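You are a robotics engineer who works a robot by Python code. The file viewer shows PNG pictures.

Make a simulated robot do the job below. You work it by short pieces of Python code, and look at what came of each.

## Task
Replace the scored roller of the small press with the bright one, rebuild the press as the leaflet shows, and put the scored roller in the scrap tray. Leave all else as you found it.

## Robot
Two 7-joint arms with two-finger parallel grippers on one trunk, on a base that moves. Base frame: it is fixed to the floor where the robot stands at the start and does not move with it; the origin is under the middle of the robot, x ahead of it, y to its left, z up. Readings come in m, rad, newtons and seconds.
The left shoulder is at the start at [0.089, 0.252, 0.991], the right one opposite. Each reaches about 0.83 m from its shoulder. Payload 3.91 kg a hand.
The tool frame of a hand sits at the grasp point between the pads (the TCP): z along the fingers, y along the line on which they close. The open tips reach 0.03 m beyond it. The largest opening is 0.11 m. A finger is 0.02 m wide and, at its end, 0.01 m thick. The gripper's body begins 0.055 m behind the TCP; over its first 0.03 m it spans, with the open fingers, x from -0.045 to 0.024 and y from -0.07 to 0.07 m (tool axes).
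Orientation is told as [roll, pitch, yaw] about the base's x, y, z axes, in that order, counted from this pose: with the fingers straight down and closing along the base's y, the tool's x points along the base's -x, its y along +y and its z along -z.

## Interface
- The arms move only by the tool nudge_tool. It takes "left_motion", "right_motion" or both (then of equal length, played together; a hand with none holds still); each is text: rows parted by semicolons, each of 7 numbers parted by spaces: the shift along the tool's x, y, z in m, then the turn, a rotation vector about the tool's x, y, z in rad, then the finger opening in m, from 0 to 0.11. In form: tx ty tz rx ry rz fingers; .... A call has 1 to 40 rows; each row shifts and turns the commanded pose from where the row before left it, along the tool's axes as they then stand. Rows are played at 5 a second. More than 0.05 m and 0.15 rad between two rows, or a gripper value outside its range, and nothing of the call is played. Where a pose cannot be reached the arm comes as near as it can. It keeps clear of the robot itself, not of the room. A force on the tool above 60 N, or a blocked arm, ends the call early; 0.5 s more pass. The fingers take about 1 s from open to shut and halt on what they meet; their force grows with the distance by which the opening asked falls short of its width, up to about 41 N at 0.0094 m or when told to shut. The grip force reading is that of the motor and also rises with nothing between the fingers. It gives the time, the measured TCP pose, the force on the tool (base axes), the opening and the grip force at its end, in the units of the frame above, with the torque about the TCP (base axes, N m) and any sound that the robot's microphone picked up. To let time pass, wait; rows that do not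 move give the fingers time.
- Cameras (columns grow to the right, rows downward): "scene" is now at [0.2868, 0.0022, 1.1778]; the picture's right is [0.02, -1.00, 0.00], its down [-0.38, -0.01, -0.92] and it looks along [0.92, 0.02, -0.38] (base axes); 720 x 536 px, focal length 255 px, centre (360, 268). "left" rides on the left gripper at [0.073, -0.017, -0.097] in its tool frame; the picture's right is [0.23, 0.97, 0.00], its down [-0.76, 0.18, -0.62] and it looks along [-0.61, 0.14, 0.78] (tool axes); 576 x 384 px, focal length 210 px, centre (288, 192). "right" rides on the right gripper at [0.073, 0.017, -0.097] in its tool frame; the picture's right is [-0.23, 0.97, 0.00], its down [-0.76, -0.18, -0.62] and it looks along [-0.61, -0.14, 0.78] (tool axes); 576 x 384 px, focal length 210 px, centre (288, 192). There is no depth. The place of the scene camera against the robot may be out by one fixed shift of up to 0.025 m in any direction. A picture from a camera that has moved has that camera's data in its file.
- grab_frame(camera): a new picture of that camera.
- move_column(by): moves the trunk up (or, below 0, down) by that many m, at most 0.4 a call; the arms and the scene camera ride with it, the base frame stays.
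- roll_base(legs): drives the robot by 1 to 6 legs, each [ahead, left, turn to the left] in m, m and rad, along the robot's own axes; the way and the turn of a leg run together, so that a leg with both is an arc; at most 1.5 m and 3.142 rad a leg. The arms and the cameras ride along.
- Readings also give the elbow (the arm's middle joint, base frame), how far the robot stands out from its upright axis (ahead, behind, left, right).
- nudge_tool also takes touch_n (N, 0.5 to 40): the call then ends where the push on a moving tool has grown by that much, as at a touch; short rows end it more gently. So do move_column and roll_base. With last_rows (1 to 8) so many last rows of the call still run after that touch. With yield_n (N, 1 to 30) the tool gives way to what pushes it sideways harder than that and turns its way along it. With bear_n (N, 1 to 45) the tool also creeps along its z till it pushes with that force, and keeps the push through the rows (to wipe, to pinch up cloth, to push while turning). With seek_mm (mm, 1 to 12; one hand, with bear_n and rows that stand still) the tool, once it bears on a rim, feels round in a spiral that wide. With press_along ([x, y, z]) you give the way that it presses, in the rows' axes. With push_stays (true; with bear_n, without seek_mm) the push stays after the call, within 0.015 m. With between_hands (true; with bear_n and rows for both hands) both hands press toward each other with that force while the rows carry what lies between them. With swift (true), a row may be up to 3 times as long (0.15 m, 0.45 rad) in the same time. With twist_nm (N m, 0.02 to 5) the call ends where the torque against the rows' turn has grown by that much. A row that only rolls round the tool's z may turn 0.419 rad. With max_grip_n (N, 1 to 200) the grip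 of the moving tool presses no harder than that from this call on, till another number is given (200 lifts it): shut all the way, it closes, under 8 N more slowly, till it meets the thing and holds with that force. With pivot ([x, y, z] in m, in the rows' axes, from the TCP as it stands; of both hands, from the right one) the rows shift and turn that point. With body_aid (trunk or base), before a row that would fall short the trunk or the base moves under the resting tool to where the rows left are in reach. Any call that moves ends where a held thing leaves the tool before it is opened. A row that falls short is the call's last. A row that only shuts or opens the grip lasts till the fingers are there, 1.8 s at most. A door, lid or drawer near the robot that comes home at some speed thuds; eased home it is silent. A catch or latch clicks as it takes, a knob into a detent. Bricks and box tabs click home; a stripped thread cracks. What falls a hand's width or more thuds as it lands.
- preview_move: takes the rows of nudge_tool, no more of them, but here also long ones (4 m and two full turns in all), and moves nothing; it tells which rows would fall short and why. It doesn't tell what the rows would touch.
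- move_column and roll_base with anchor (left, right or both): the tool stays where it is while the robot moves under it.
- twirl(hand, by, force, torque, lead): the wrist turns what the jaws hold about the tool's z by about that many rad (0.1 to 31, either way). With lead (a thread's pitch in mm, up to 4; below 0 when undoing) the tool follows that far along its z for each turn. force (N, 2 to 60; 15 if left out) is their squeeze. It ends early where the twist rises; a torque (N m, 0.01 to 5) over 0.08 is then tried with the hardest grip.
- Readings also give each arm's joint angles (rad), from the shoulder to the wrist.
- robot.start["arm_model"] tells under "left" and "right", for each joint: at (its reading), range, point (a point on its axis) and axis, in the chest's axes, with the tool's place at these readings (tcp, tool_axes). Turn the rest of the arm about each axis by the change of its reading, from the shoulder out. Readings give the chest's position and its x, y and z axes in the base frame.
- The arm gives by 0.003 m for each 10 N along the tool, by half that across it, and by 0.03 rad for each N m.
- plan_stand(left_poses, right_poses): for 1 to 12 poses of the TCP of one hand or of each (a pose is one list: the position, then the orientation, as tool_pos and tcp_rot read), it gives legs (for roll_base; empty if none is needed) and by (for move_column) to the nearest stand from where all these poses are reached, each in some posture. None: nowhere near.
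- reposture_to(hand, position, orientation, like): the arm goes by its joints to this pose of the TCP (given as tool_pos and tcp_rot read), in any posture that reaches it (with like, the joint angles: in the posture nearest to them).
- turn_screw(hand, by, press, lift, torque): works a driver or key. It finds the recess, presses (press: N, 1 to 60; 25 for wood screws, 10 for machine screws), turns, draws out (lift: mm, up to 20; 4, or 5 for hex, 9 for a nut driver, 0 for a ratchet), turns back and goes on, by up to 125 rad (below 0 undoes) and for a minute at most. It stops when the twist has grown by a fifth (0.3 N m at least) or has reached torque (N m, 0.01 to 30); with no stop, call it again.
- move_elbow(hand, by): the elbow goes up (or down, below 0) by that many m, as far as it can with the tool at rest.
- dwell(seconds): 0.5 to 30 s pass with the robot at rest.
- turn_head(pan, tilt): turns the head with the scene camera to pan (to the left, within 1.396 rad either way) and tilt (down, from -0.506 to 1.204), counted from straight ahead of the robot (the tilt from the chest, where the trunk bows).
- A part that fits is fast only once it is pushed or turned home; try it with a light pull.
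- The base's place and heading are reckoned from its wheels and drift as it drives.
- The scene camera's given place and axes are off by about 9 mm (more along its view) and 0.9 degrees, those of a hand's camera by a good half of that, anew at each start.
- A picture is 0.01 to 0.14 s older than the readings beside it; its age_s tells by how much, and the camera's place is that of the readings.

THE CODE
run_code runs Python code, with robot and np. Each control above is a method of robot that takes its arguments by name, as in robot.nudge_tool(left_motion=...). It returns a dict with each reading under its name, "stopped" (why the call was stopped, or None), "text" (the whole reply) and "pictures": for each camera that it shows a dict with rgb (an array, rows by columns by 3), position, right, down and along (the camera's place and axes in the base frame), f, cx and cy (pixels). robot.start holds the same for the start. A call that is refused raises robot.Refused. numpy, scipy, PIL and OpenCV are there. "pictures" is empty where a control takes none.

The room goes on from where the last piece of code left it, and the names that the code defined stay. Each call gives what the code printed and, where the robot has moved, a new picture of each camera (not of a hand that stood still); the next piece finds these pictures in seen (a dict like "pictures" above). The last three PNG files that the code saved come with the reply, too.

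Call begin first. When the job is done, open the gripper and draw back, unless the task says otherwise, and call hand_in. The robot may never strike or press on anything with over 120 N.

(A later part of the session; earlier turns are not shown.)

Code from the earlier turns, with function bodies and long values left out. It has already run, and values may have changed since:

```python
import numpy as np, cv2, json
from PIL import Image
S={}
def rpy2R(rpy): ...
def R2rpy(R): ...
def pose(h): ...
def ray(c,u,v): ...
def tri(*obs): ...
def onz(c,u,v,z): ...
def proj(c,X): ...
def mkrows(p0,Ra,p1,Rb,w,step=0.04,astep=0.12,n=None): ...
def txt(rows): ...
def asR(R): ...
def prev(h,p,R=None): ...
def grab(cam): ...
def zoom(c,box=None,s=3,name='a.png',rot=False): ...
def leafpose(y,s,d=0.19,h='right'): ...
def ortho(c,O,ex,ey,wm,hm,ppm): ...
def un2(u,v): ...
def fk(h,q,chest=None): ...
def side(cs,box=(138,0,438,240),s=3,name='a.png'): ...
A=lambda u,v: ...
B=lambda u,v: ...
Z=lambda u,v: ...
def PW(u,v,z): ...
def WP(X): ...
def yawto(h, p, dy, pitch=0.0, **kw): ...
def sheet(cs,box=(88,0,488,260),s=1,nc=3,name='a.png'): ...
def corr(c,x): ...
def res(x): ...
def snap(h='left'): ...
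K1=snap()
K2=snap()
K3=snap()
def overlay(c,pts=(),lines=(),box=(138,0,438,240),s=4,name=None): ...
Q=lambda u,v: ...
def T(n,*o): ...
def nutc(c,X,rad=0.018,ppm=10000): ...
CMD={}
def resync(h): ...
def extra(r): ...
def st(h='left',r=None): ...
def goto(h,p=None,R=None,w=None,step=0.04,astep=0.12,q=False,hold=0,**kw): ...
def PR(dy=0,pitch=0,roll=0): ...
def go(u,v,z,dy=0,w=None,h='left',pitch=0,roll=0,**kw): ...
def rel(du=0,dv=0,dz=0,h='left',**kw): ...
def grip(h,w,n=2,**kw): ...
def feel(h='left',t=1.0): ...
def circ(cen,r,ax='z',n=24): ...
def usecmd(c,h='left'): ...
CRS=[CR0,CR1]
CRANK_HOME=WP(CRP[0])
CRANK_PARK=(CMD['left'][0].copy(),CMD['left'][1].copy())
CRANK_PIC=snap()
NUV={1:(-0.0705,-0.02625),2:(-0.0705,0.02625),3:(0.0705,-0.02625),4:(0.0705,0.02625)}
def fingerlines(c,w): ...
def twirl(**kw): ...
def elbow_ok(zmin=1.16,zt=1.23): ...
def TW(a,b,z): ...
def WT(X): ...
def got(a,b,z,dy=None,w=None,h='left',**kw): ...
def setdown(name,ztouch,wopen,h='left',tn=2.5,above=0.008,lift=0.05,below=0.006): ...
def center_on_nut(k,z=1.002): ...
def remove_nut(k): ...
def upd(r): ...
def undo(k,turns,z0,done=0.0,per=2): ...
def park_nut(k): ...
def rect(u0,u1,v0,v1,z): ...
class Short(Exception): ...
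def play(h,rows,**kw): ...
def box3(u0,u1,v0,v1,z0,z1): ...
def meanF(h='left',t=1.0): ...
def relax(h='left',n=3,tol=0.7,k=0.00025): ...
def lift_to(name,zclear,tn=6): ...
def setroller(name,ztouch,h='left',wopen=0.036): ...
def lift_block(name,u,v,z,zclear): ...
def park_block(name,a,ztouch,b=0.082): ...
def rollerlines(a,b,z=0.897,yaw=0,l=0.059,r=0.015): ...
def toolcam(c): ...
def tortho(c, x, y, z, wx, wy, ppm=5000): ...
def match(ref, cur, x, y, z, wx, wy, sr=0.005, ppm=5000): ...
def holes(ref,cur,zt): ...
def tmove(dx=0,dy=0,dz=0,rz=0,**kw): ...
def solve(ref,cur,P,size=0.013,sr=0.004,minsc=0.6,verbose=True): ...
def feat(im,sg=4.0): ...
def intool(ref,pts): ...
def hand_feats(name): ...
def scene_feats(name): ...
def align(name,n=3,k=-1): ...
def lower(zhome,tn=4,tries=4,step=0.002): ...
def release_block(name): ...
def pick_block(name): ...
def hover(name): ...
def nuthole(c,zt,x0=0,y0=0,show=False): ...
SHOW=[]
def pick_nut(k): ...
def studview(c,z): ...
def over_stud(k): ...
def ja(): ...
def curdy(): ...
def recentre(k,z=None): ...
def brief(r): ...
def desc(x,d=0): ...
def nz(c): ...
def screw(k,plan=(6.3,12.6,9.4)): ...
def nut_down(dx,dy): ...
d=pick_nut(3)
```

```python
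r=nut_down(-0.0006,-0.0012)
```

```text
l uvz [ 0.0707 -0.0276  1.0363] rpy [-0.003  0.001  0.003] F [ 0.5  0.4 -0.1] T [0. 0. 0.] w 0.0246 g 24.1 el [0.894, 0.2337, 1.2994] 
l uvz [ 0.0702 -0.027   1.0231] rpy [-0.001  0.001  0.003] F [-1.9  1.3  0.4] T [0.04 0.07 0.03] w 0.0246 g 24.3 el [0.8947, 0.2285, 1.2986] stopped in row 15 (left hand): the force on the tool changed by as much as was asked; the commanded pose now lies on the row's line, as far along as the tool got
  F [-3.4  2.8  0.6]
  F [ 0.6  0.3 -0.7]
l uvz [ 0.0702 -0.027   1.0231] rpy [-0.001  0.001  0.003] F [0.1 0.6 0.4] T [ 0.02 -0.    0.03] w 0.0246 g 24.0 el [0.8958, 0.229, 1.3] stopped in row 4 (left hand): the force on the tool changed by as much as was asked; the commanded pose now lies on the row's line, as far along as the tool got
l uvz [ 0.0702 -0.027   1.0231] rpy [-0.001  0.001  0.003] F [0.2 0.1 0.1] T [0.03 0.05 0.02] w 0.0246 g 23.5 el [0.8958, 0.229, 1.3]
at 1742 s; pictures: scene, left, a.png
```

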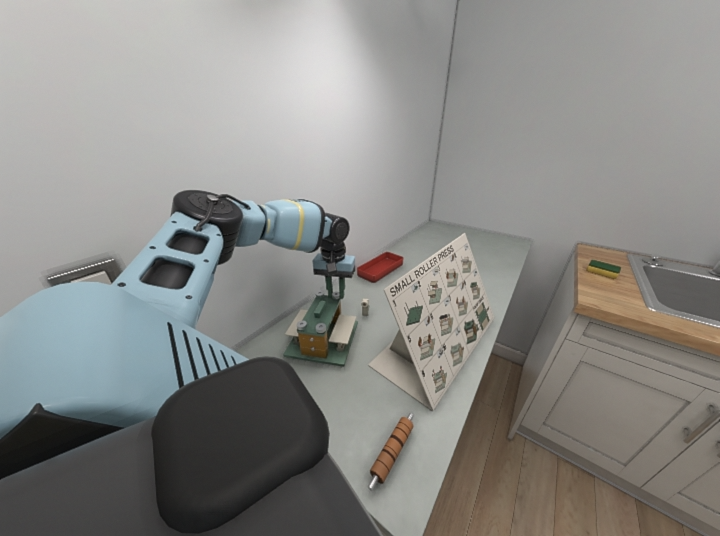

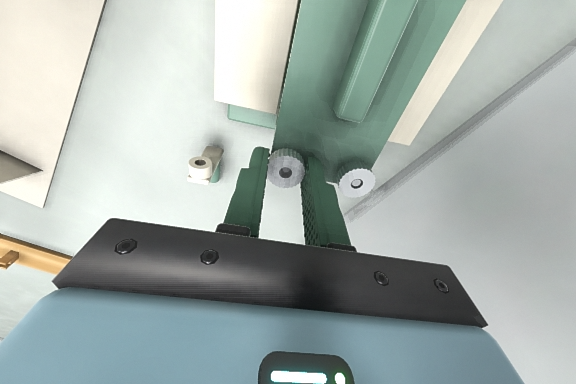

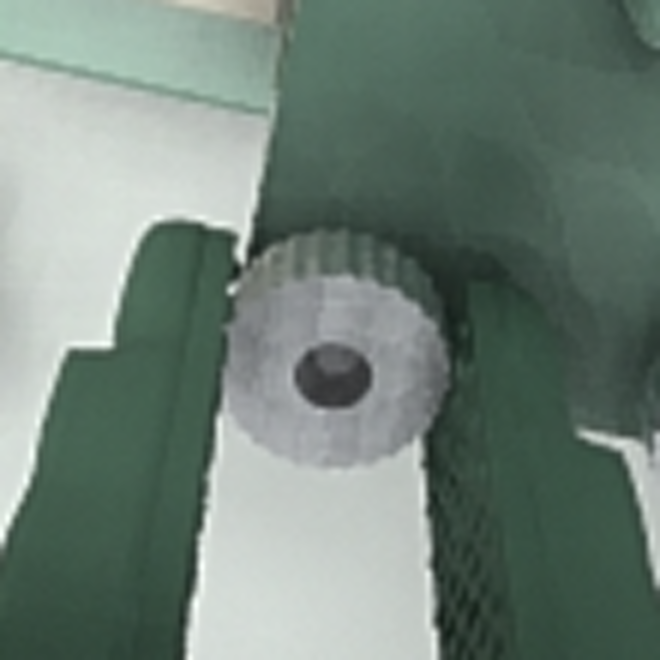

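```python
rel(dz=-0.0007,hold=2)
NUV[3]=(0.0705,-0.0268)
r=screw(3)
```

```text
l uvz [ 0.0702 -0.027   1.0231] rpy [-0.001  0.001  0.003] F [0.3 0.4 3. ] T [-0.01  0.01  0.02] w 0.0246 g 24.1 el [0.8958, 0.229, 1.3] 
l uvz [ 0.0687 -0.0264  1.0221] rpy [-0.003 -0.001  3.136] F [ 0.  -0.4  0. ] T [ 0.03 -0.03 -0.02] w 0.0388 g 0.1 el [0.9003, 0.2313, 1.2958] fingers rolled: 6.283 | strokes: 3
l uvz [ 0.0707 -0.0271  1.0209] rpy [-0.002  0.    -0.   ] F [ 0.3 -0.2  0.1] T [0.   0.04 0.01] w 0.0388 g 0.0 el [0.885, 0.2202, 1.3208] 
  off [ 0.75 -0.05] total 6.283
l uvz [ 0.0708 -0.0272  1.0189] rpy [ 0.002 -0.011 -0.044] F [ 0.3 -0.2  0. ] T [-0.02 -0.02  0.01] w 0.0388 g 0.0 el [0.8852, 0.2192, 1.323] fingers rolled: 12.601 | strokes: 6
l uvz [ 0.0701 -0.0268  1.0207] rpy [ 0.    -0.002  0.002] F [0.2 1.  0.2] T [0.03 0.01 0.02] w 0.0388 g 0.1 el [0.8847, 0.222, 1.3238] 
  off [ 0.55 -1.25] total 18.884
!!STOP the twist at the wrist rose to the torque asked for
l uvz [ 0.0705 -0.0268  1.0202] rpy [-0.002 -0.007  0.501] F [-0.3 -0.2 -0.7] T [ 0.01 -0.02 -0.02] w 0.0388 g 0.2 el [0.8786, 0.2169, 1.3274] fingers rolled: 0.471 | strokes: 2 | stopped: the twist at the wrist rose to the torque asked for
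l uvz [ 0.0706 -0.0268  1.0203] rpy [-0.004  0.003 -0.003] F [-0.1 -0.6 -0.3] T [ 0.01  0.06 -0.02] w 0.0388 g 0.1 el [0.8867, 0.2176, 1.3224] 
  off [ 0.55 -0.55] total 19.355
at 1829 s; pictures: scene, left, a.png
```

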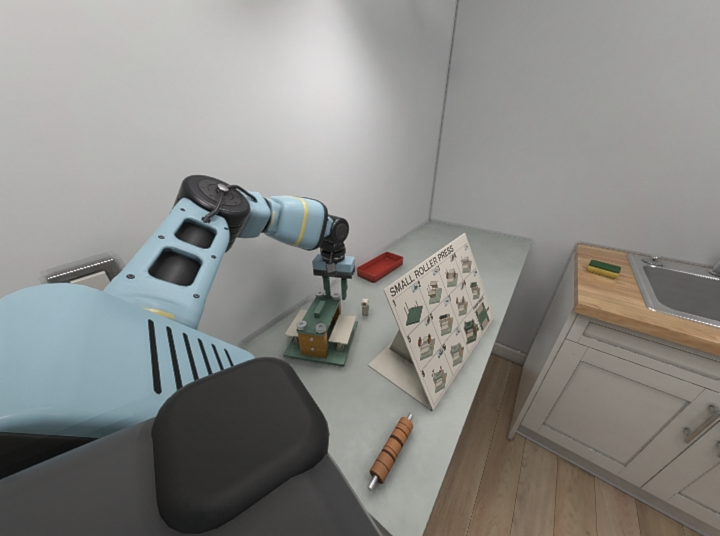

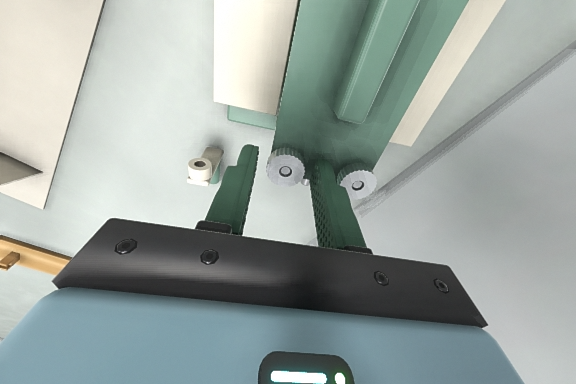

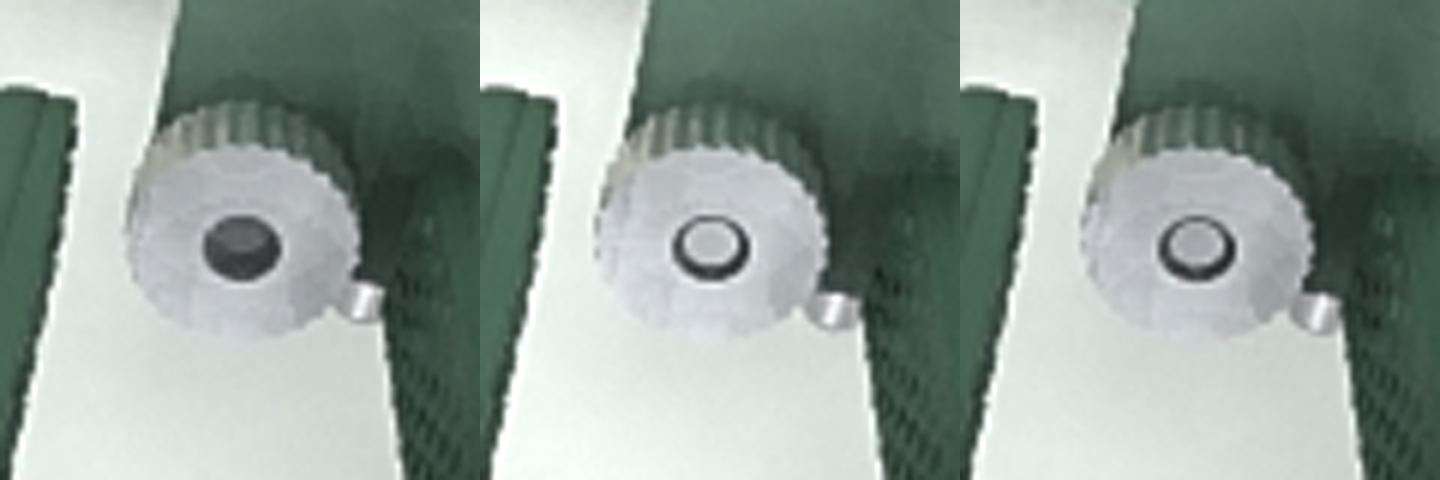

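```python
rel(dz=0.05,step=0.01,touch_n=5)
print(desc(CRANK_PARK),desc(CRANK_HOME),[ (WP(c['tp']),) for c in CRS], WP(CRANK_PIC['tp']))
def nz2(c): return cv2.resize(c['rgb'][70:230,206:366],(480,480),interpolation=cv2.INTER_CUBIC)
Image.fromarray(np.vstack([np.hstack([nz2(c) for c in CRS[:3]]),np.hstack([nz2(c) for c in CRS[3:6]])])).save('a.png')
Image.fromarray(np.hstack([nz2(CRANK_PIC),nz2(K1),nz2(K3)])).save('b.png')
Image.fromarray(np.hstack([K1['rgb'],K2['rgb'],K3['rgb']])).save('c.png')
```

```text
l uvz [ 0.0714 -0.0274  1.0702] rpy [-0.004  0.001 -0.003] F [-0.2 -0.1  0.6] T [ 0.02 -0.01 -0.03] w 0.0388 g 0.0 el [0.8855, 0.2299, 1.3384] 
[[0.8832, -0.1546, 0.9546], [[-0.5043, 0.8635, -0.0004], [0.8635, 0.5043, -0.0004], [-0.0001, -0.0006, -1.0]]] [0.1024, 0.0001, 0.9761] [(array([0.1043, 0.0005, 0.9765]),), (array([0.1048, 0.0003, 0.9762]),), (array([ 0.1111, -0.0013,  0.9771]),), (array([ 0.1171, -0.0005,  0.9767]),), (array([0.1219, 0.0004, 0.9751]),), (array([ 0.1278, -0.0009,  0.9769]),)] [ 0.1273 -0.1044  0.9542]
at 1832 s; pictures: scene, left, a.png, b.png, c.png
```

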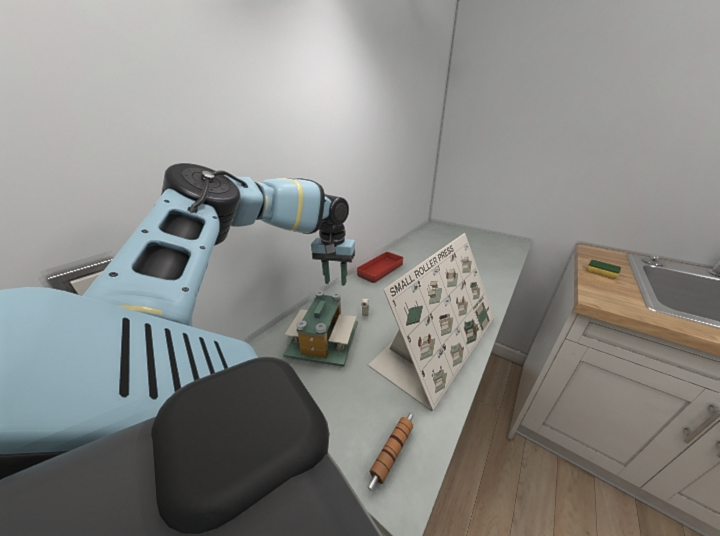

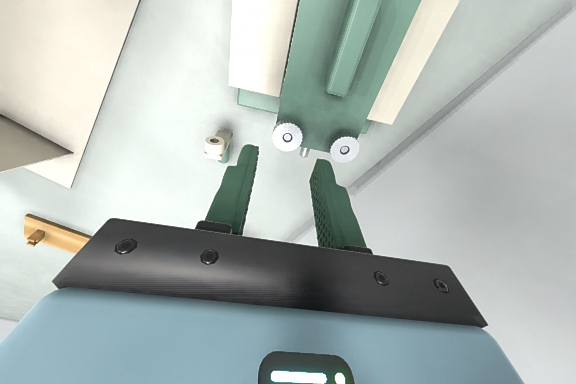

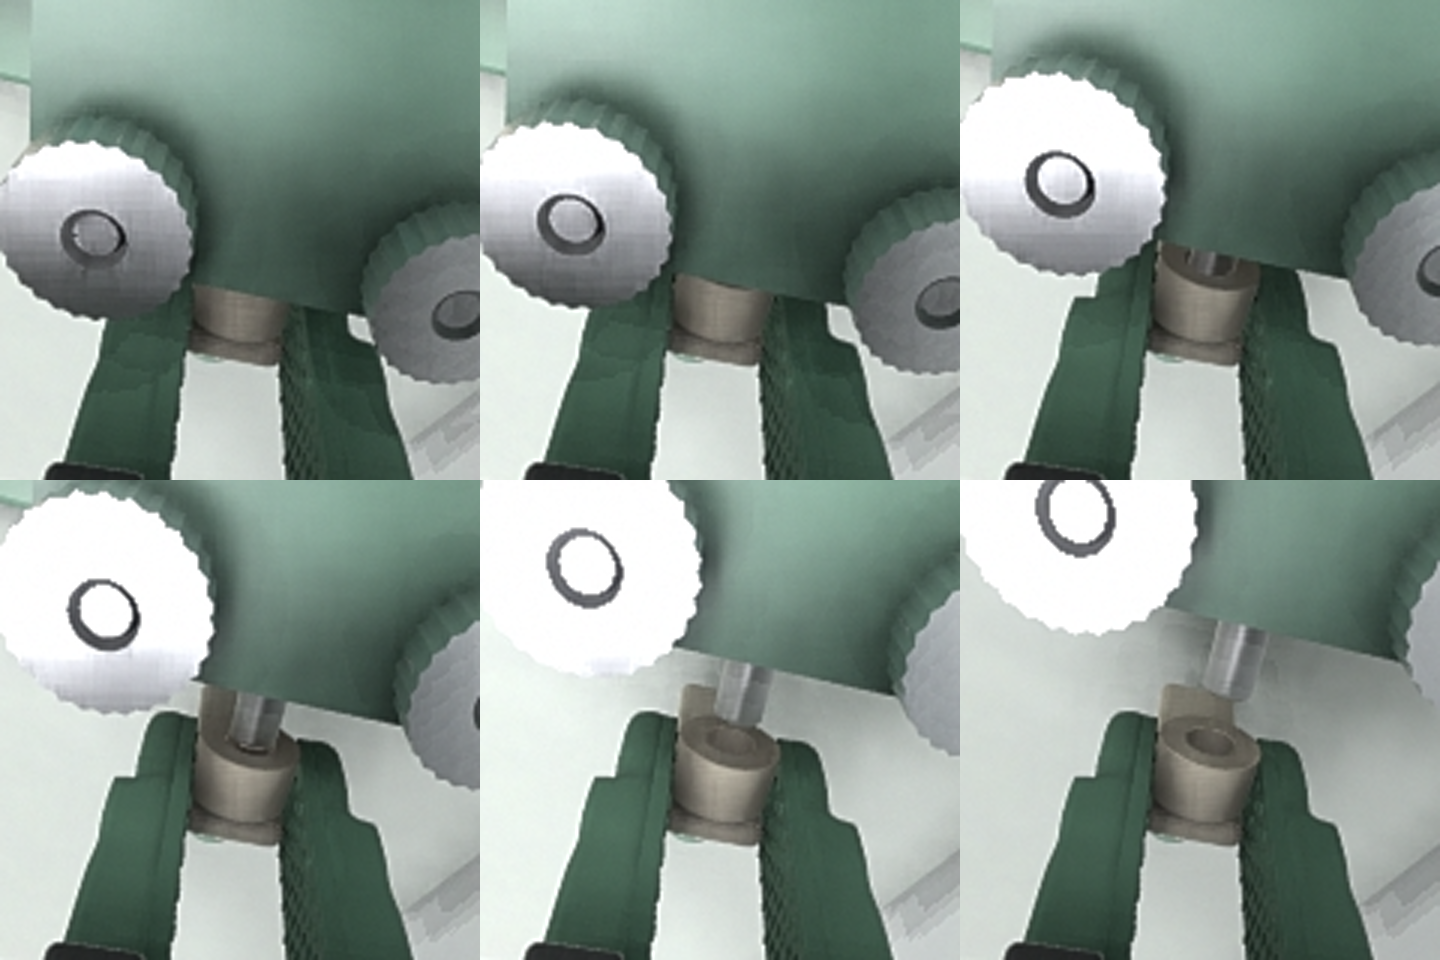

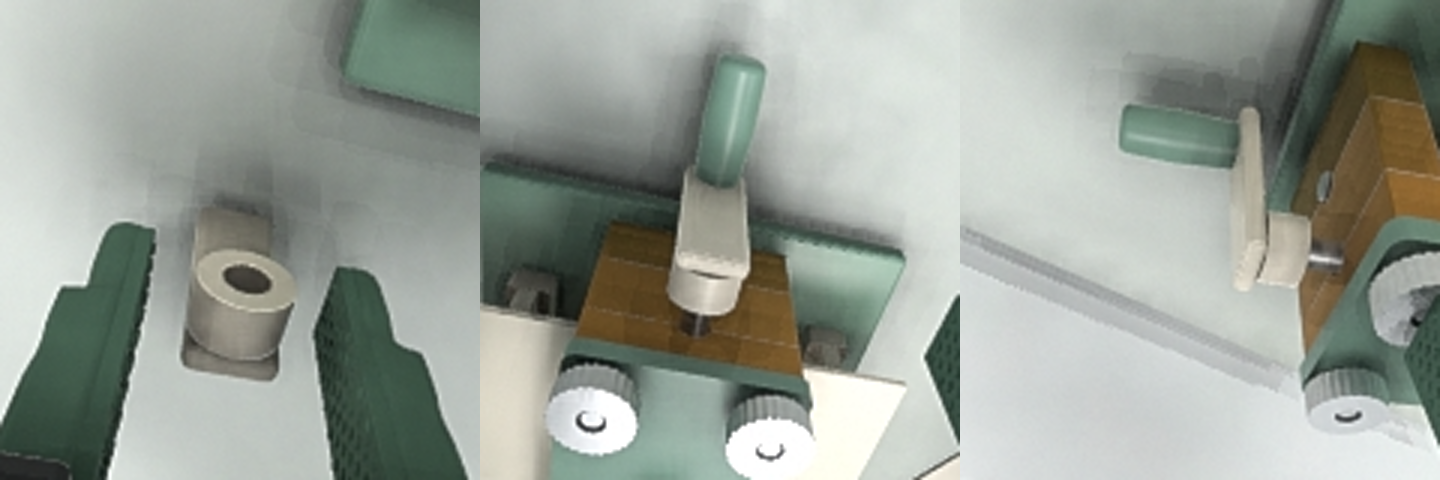

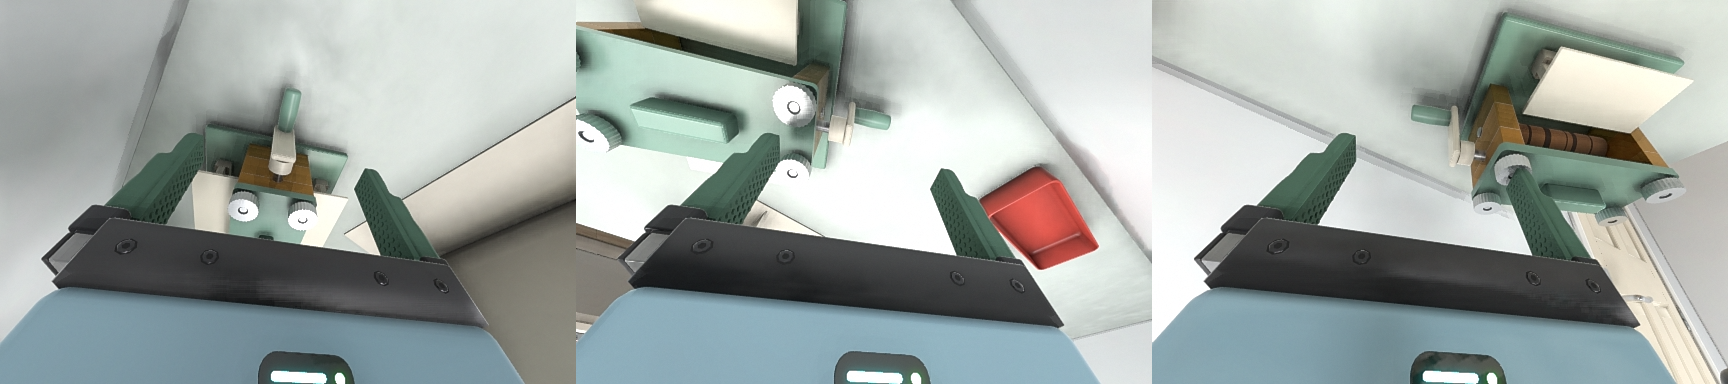

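```python
go(0.10,-0.07,1.11,0,w=0.04,touch_n=5)
r=upd(robot.move_column(by=-0.06));resync('left');resync('right');st('left',r);print(S['chest_position'] if 'chest_position' in S else brief(r))
print([l for l in r['text'].split('\n') if 'trunk' in l or 'chest pos' in l])
prev('left',PW(0.133,-0.1049,0.955),PR(0,0.065))
```

```text
l uvz [ 0.099  -0.0717  1.1112] rpy [-0.003  0.004 -0.002] F [-0.8  1.3  0.5] T [-0.04 -0.   -0.01] w 0.0397 g 0.0 el [0.8468, 0.189, 1.3501] 
l uvz [ 0.0986 -0.0698  1.0498] rpy [ 0.004  0.    -0.003] F [ 0.2  0.6 -0.2] T [0.   0.02 0.03] w 0.0397 g 0.0 el [0.8771, 0.1932, 1.2778] 
['clock: 1836.2', 'stops so far: 2, the hardest at 73 N']
['trunk travel left (down, up): [-0.449, 0.066]', 'chest position: [0.3716, 0.4407, 1.1985]']
every row is in reach
at 1836 s; pictures: scene, right, left
```

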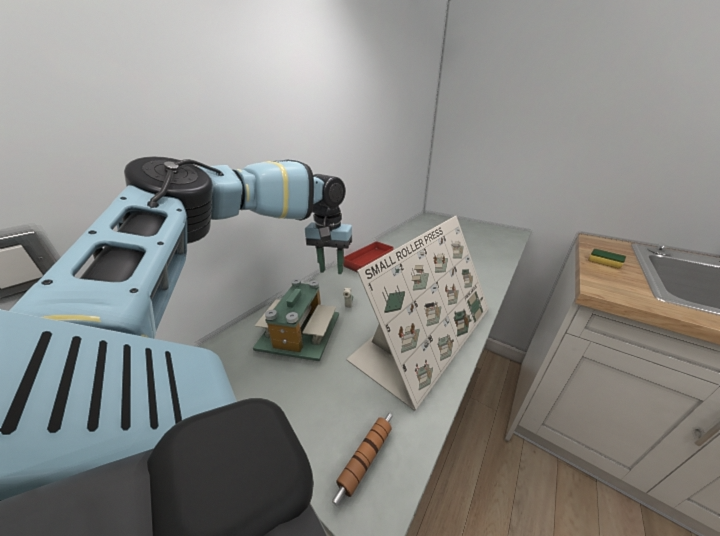

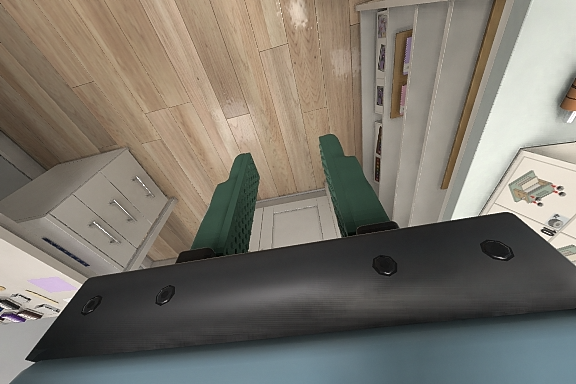

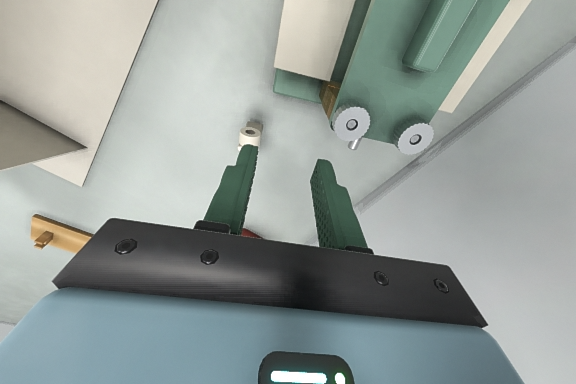

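```python
go(0.1355,-0.1049,1.0,0,pitch=0.065,w=0.04,step=0.02,hold=1,touch_n=4)
c0=snap()
go(0.133,-0.1049,0.9555,0,pitch=0.065,step=0.004,hold=2,touch_n=3)
c=snap()
def nz3(c): return cv2.resize(c['rgb'][125:205,246:326],(640,640),interpolation=cv2.INTER_CUBIC)
def grid(im,s=80):
    im=im.copy()
    for k in range(0,im.shape[1],s): im[:,k]=(255,0,0)
    for k in range(0,im.shape[0],s): im[k]=(255,0,0)
    return im
Image.fromarray(grid(np.hstack([nz3(CRS[5]),nz3(c)]))).save('a.png')
```

```text
l uvz [ 0.1353 -0.1051  1.    ] rpy [-0.001  0.062  0.008] F [ 0.1  0.  -0.2] T [0.01 0.03 0.01] w 0.0397 g 0.0 el [0.8269, 0.1245, 1.2493] 
l uvz [ 0.1328 -0.1059  0.957 ] rpy [ 0.002  0.062 -0.   ] F [-0.5 -0.4  0.2] T [-0.03 -0.01  0.  ] w 0.0397 g 0.2 el [0.8258, 0.1202, 1.2282]
at 1844 s; pictures: scene, left, a.png
```

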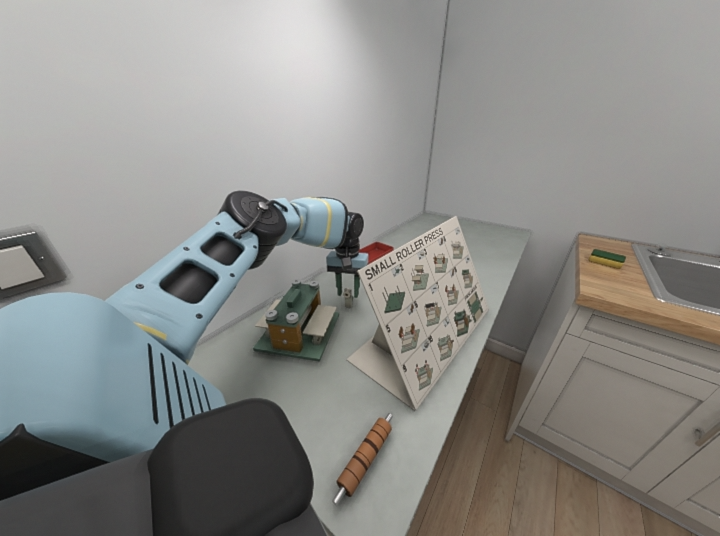

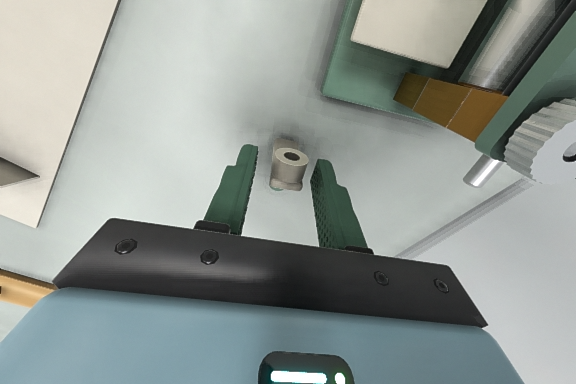

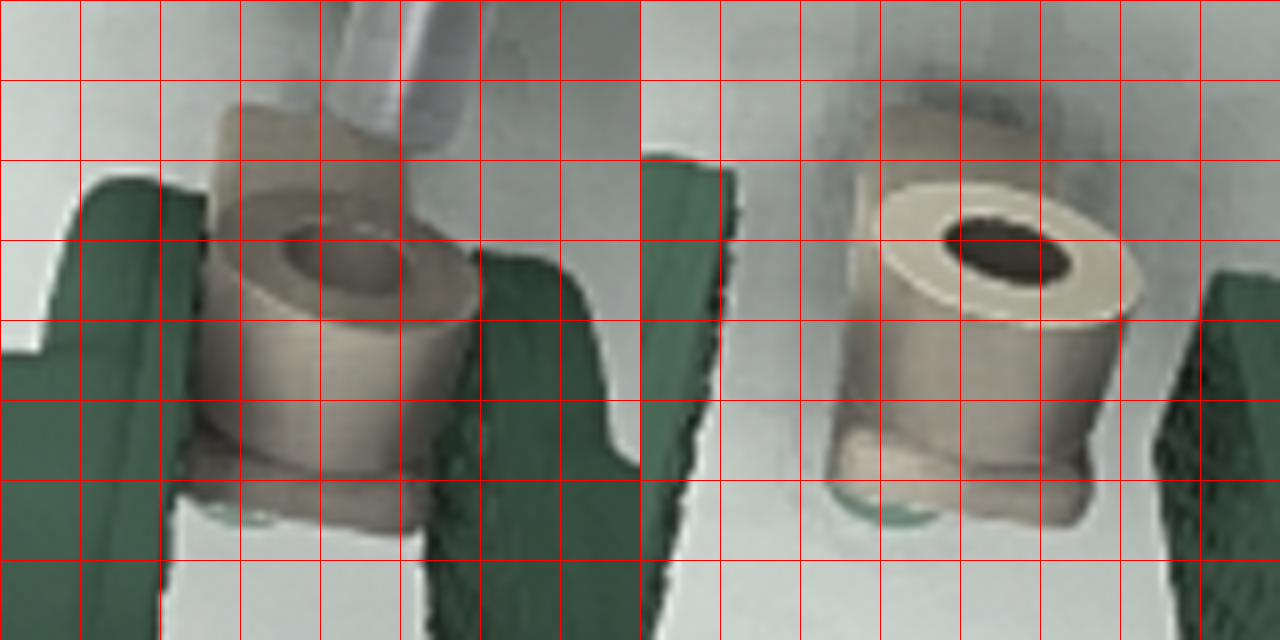

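```python
tmove(0,0.0012,0.0004,hold=2)
c0=snap()
grip('left',0.0,5,max_grip_n=30)
c1=snap()
rel(dz=0.02,step=0.004,hold=1)
c=snap()
Image.fromarray(grid(np.vstack([np.hstack([nz3(CRS[5]),nz3(c0)]),np.hstack([nz3(c1),nz3(c)])]))).save('a.png')
```

```text
l uvz [ 0.1339 -0.1044  0.9558] rpy [-0.     0.062 -0.   ] F [-0.7 -0.8  0. ] T [ 0.02 -0.01  0.01] w 0.0397 g 0.1 el [0.8284, 0.124, 1.2264] 
l uvz [ 0.1328 -0.1037  0.9549] rpy [-0.001  0.069 -0.001] F [-1.4 -0.2 -0.5] T [-0.01 -0.01 -0.01] w 0.0212 g 27.5 el [0.8284, 0.124, 1.2264] 
l uvz [ 0.133  -0.1036  0.9744] rpy [-0.001  0.069 -0.001] F [-1.  -0.2 -1.1] T [-0.01 -0.02  0.01] w 0.0212 g 27.1 el [0.8268, 0.1256, 1.237]
at 1849 s; pictures: scene, left, a.png
```

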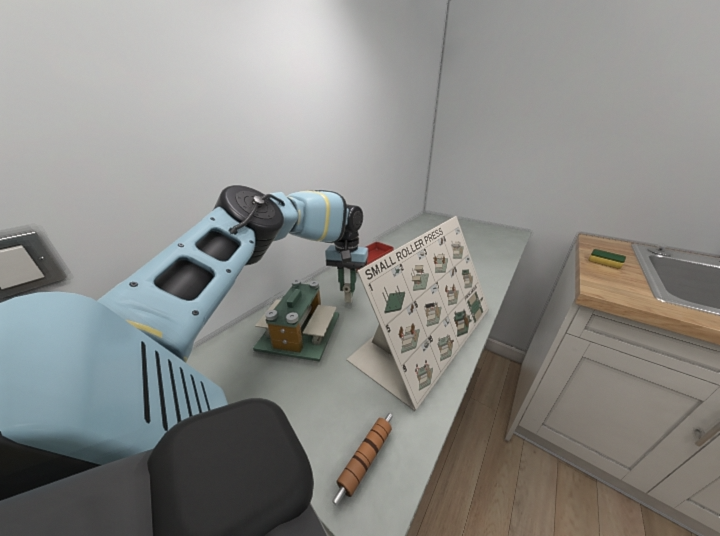

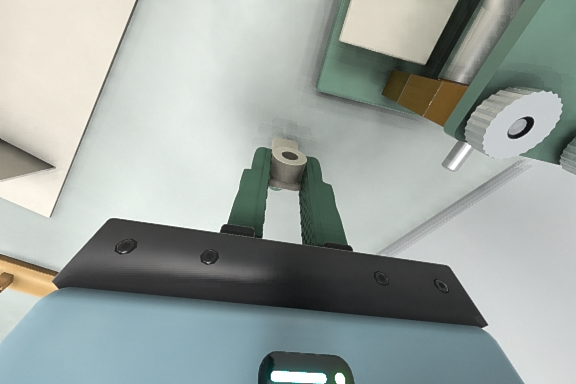

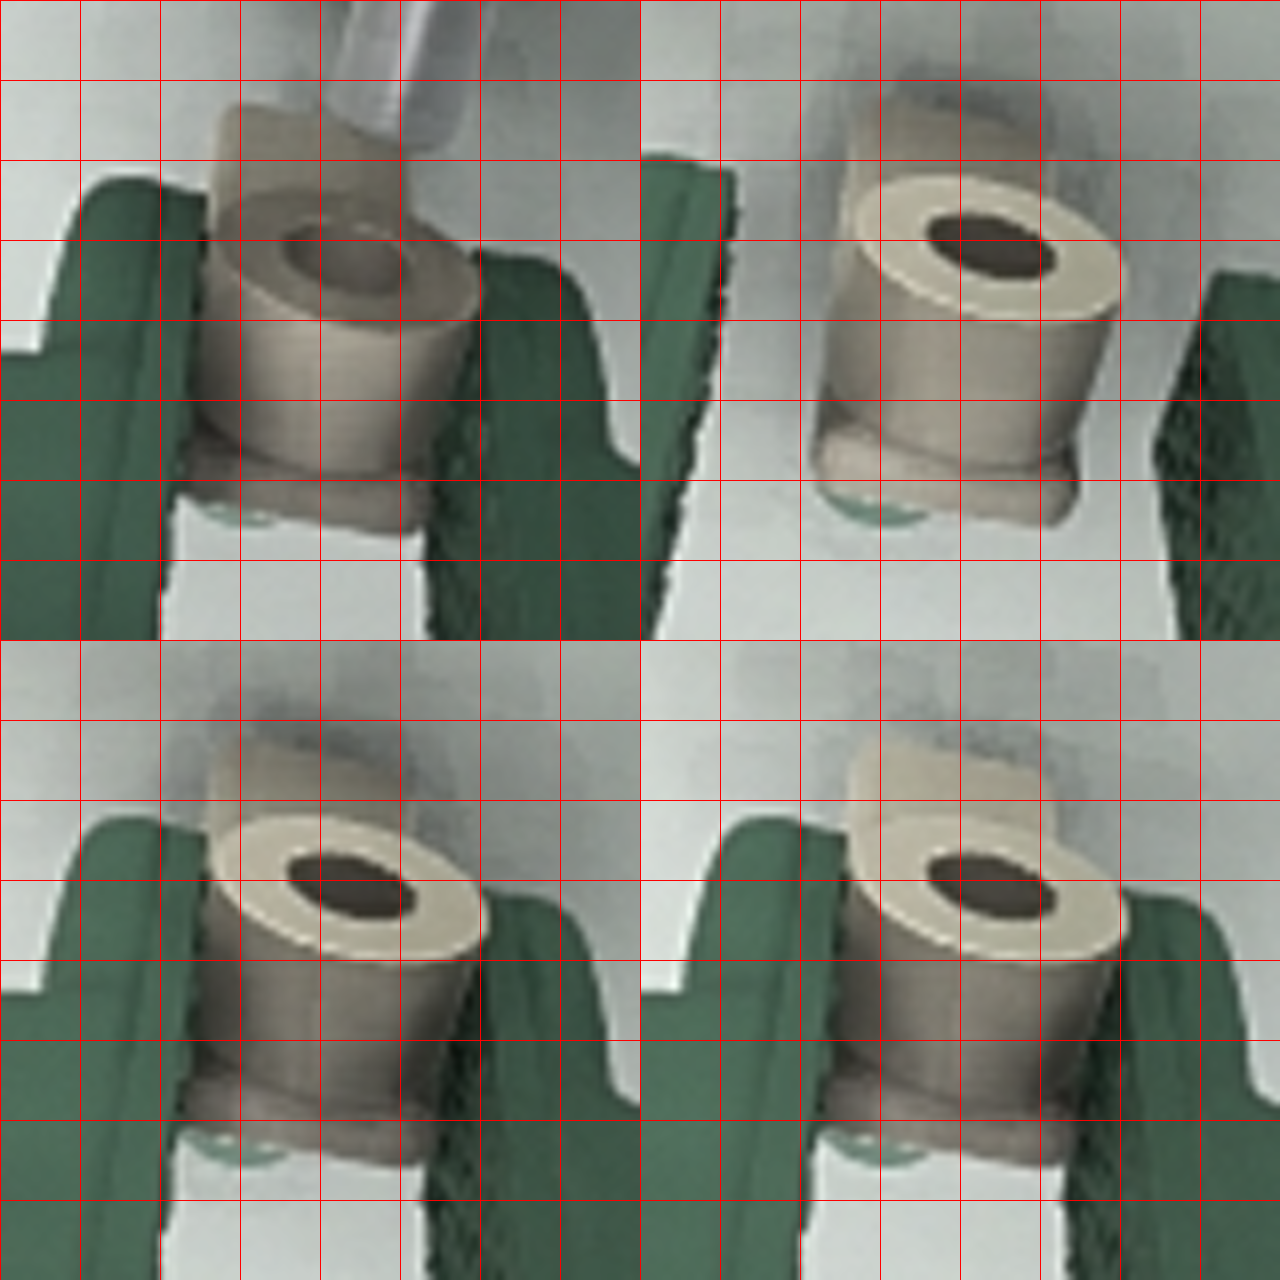

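```python
go(0.135,-0.1,0.985,0,pitch=0,step=0.01,q=True,touch_n=4)
go(0.135,0.0,0.9761,0,step=0.01,q=True,touch_n=4)
go(0.1278,0.0,0.9761,0,step=0.002,hold=2,touch_n=3)
c=snap()
def nz4(c): return cv2.resize(c['rgb'][60:200,200:380],(720,560),interpolation=cv2.INTER_CUBIC)
Image.fromarray(grid(np.hstack([nz4(CRS[5]),nz4(c)]),40)).save('a.png')
pts=[(0.0705,-0.0268,1.0015),(0.0705,0.0257,1.0015),(0.103,0,0.961),(0.03,0,1.0)]
t=solve(CRS[5],c,intool(CRS[5],pts),size=0.014)
```

```text
l uvz [0.1281 0.0004 0.9759] rpy [-0.005  0.005 -0.003] F [ 0.2 -0.3 -0.4] T [-0.01 -0.01 -0.01] w 0.0212 g 27.5 el [0.8831, 0.1844, 1.2376] 
  shift mm [-0.14 -1.27 -1.07] rz -0.0038 res [-0.2 -0.1 -0.2  0.1  0.4 -0. ] [0.99, 0.99, 0.73, 0.0]
at 1856 s; pictures: scene, left, a.png
```

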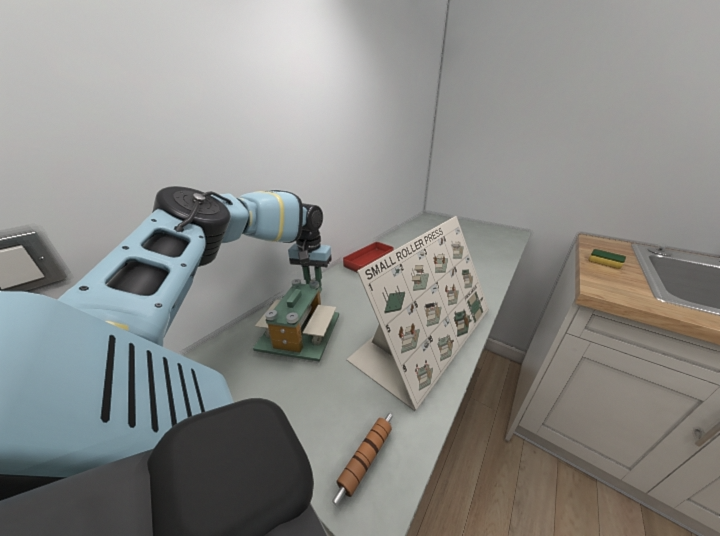

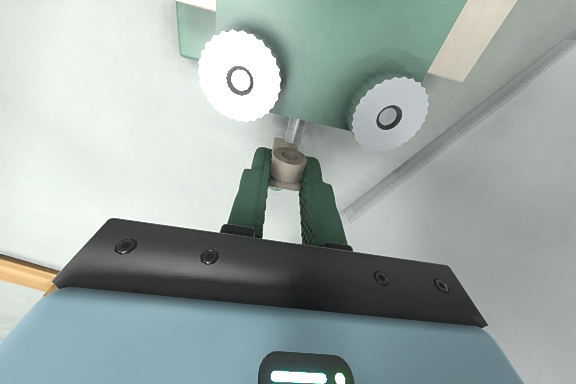

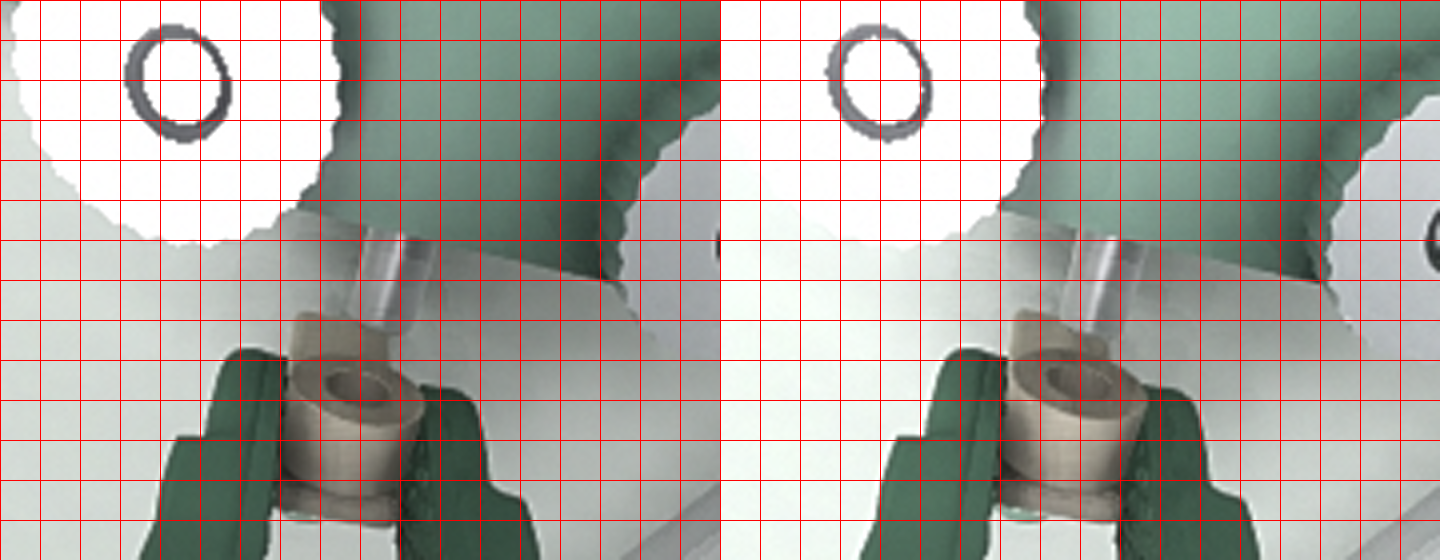

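```python
r=go(0.1222,0.0,0.9761,0,step=0.001,hold=2,touch_n=3)
c=snap();t=solve(CRS[4],c,intool(CRS[4],pts[:3]),size=0.014)
im1=np.hstack([nz4(CRS[4]),nz4(c)])
if not r['stopped']:
    r=go(0.1165,0.0,0.9761,0,step=0.001,hold=2,touch_n=3)
c=snap();t=solve(CRS[3],c,intool(CRS[3],pts[:3]),size=0.014)
feel()
Image.fromarray(grid(np.vstack([im1,np.hstack([nz4(CRS[3]),nz4(c)])]),80)).save('a.png')
```

```text
l uvz [ 0.1222 -0.0005  0.9752] rpy [ 0.003  0.005 -0.003] F [ 0.4 -0.   0.3] T [-0.03  0.02 -0.03] w 0.0212 g 27.6 el [0.8861, 0.1913, 1.2415] 
  shift mm [ 0.35 -0.56 -0.46] rz -0.0024 res [ 0.6  0.2  0.5 -0.3 -1.1  0.2] [0.98, 0.99, 0.67]
l uvz [ 0.1164 -0.001   0.9766] rpy [-0.     0.006 -0.   ] F [-0.1 -2.6  0.2] T [-0.01 -0.01  0.02] w 0.0212 g 27.6 el [0.8931, 0.1954, 1.2404] 
  shift mm [ 0.52 -0.37 -0.27] rz -0.0004 res [ 0.5  0.1  0.3 -0.2 -0.8  0.2] [0.99, 0.99, 0.72]
l uvz [ 0.1164 -0.0009  0.9767] rpy [0.    0.004 0.002] F [ 0.1 -3.4 -0.4] T [-0.07  0.04  0.01] w 0.0212 g 27.5 el [0.8931, 0.1954, 1.2404]
at 1862 s; pictures: scene, left, a.png
```

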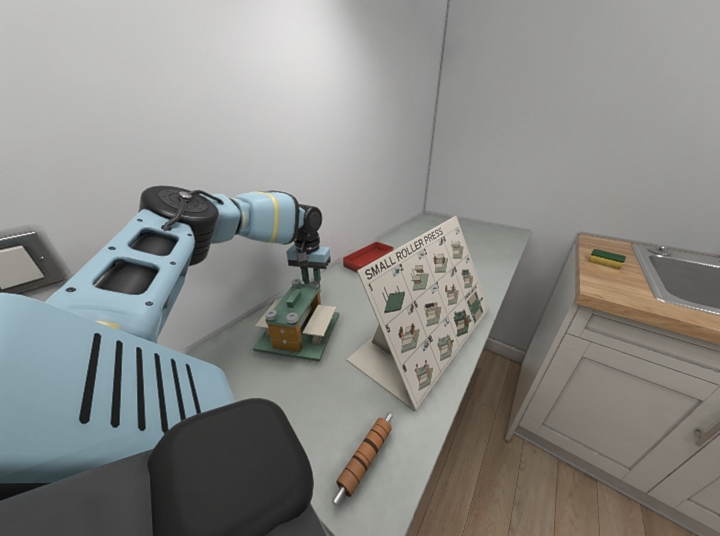

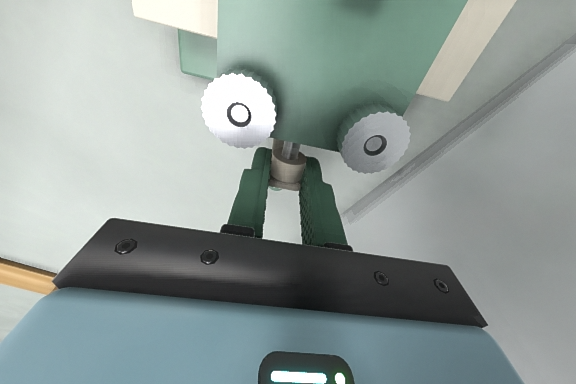

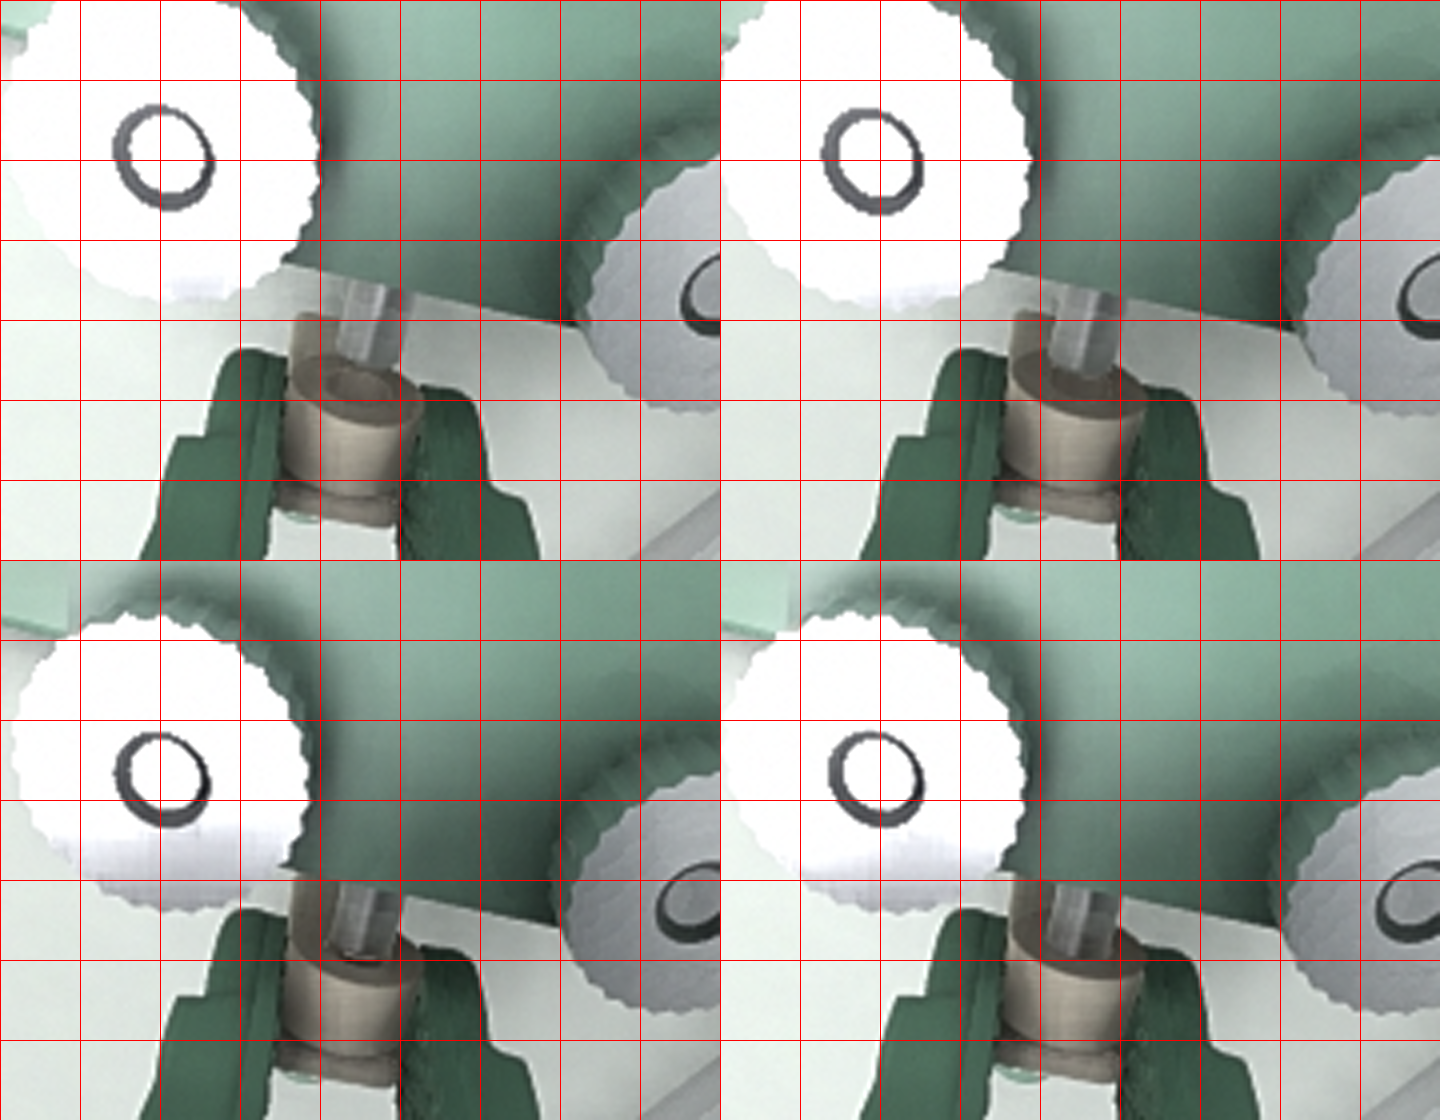

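```python
rel(dv=-0.0007,hold=2);feel()
r=rel(du=0.108-WP(CMD['left'][0])[0],step=0.001,touch_n=5,hold=2);feel()
c=snap();t=solve(CRS[2],c,intool(CRS[2],pts[:2]),size=0.014)
Image.fromarray(grid(np.hstack([nz4(CRS[2]),nz4(c)]),80)).save('a.png')
```

```text
l uvz [ 0.1163 -0.001   0.9767] rpy [0.002 0.004 0.002] F [ 0.3 -0.9  0.7] T [-0.01 -0.    0.02] w 0.0212 g 26.9 el [0.8931, 0.1954, 1.2404] 
l uvz [ 0.1164 -0.001   0.9767] rpy [ 0.002  0.004 -0.   ] F [-0.7 -0.4 -0.1] T [-0.02 -0.01 -0.01] w 0.0212 g 27.2 el [0.8931, 0.1954, 1.2404] 
l uvz [ 0.1094 -0.0009  0.9767] rpy [ 0.002  0.004 -0.   ] F [-0.5  0.2 -0.3] T [ 0.    0.   -0.02] w 0.0212 g 27.4 el [0.8972, 0.2057, 1.2402] 
l uvz [ 0.1095 -0.0011  0.9767] rpy [ 0.002  0.004 -0.   ] F [ 0.3 -0.9  0. ] T [ 0.01 -0.02 -0.02] w 0.0212 g 27.5 el [0.8971, 0.2064, 1.2424] 
  shift mm [-2.14 -0.18  0.3 ] rz -0.0038 res [ 0. -0.  0.  0.] [0.98, 0.99]
at 1868 s; pictures: scene, left, a.png
```

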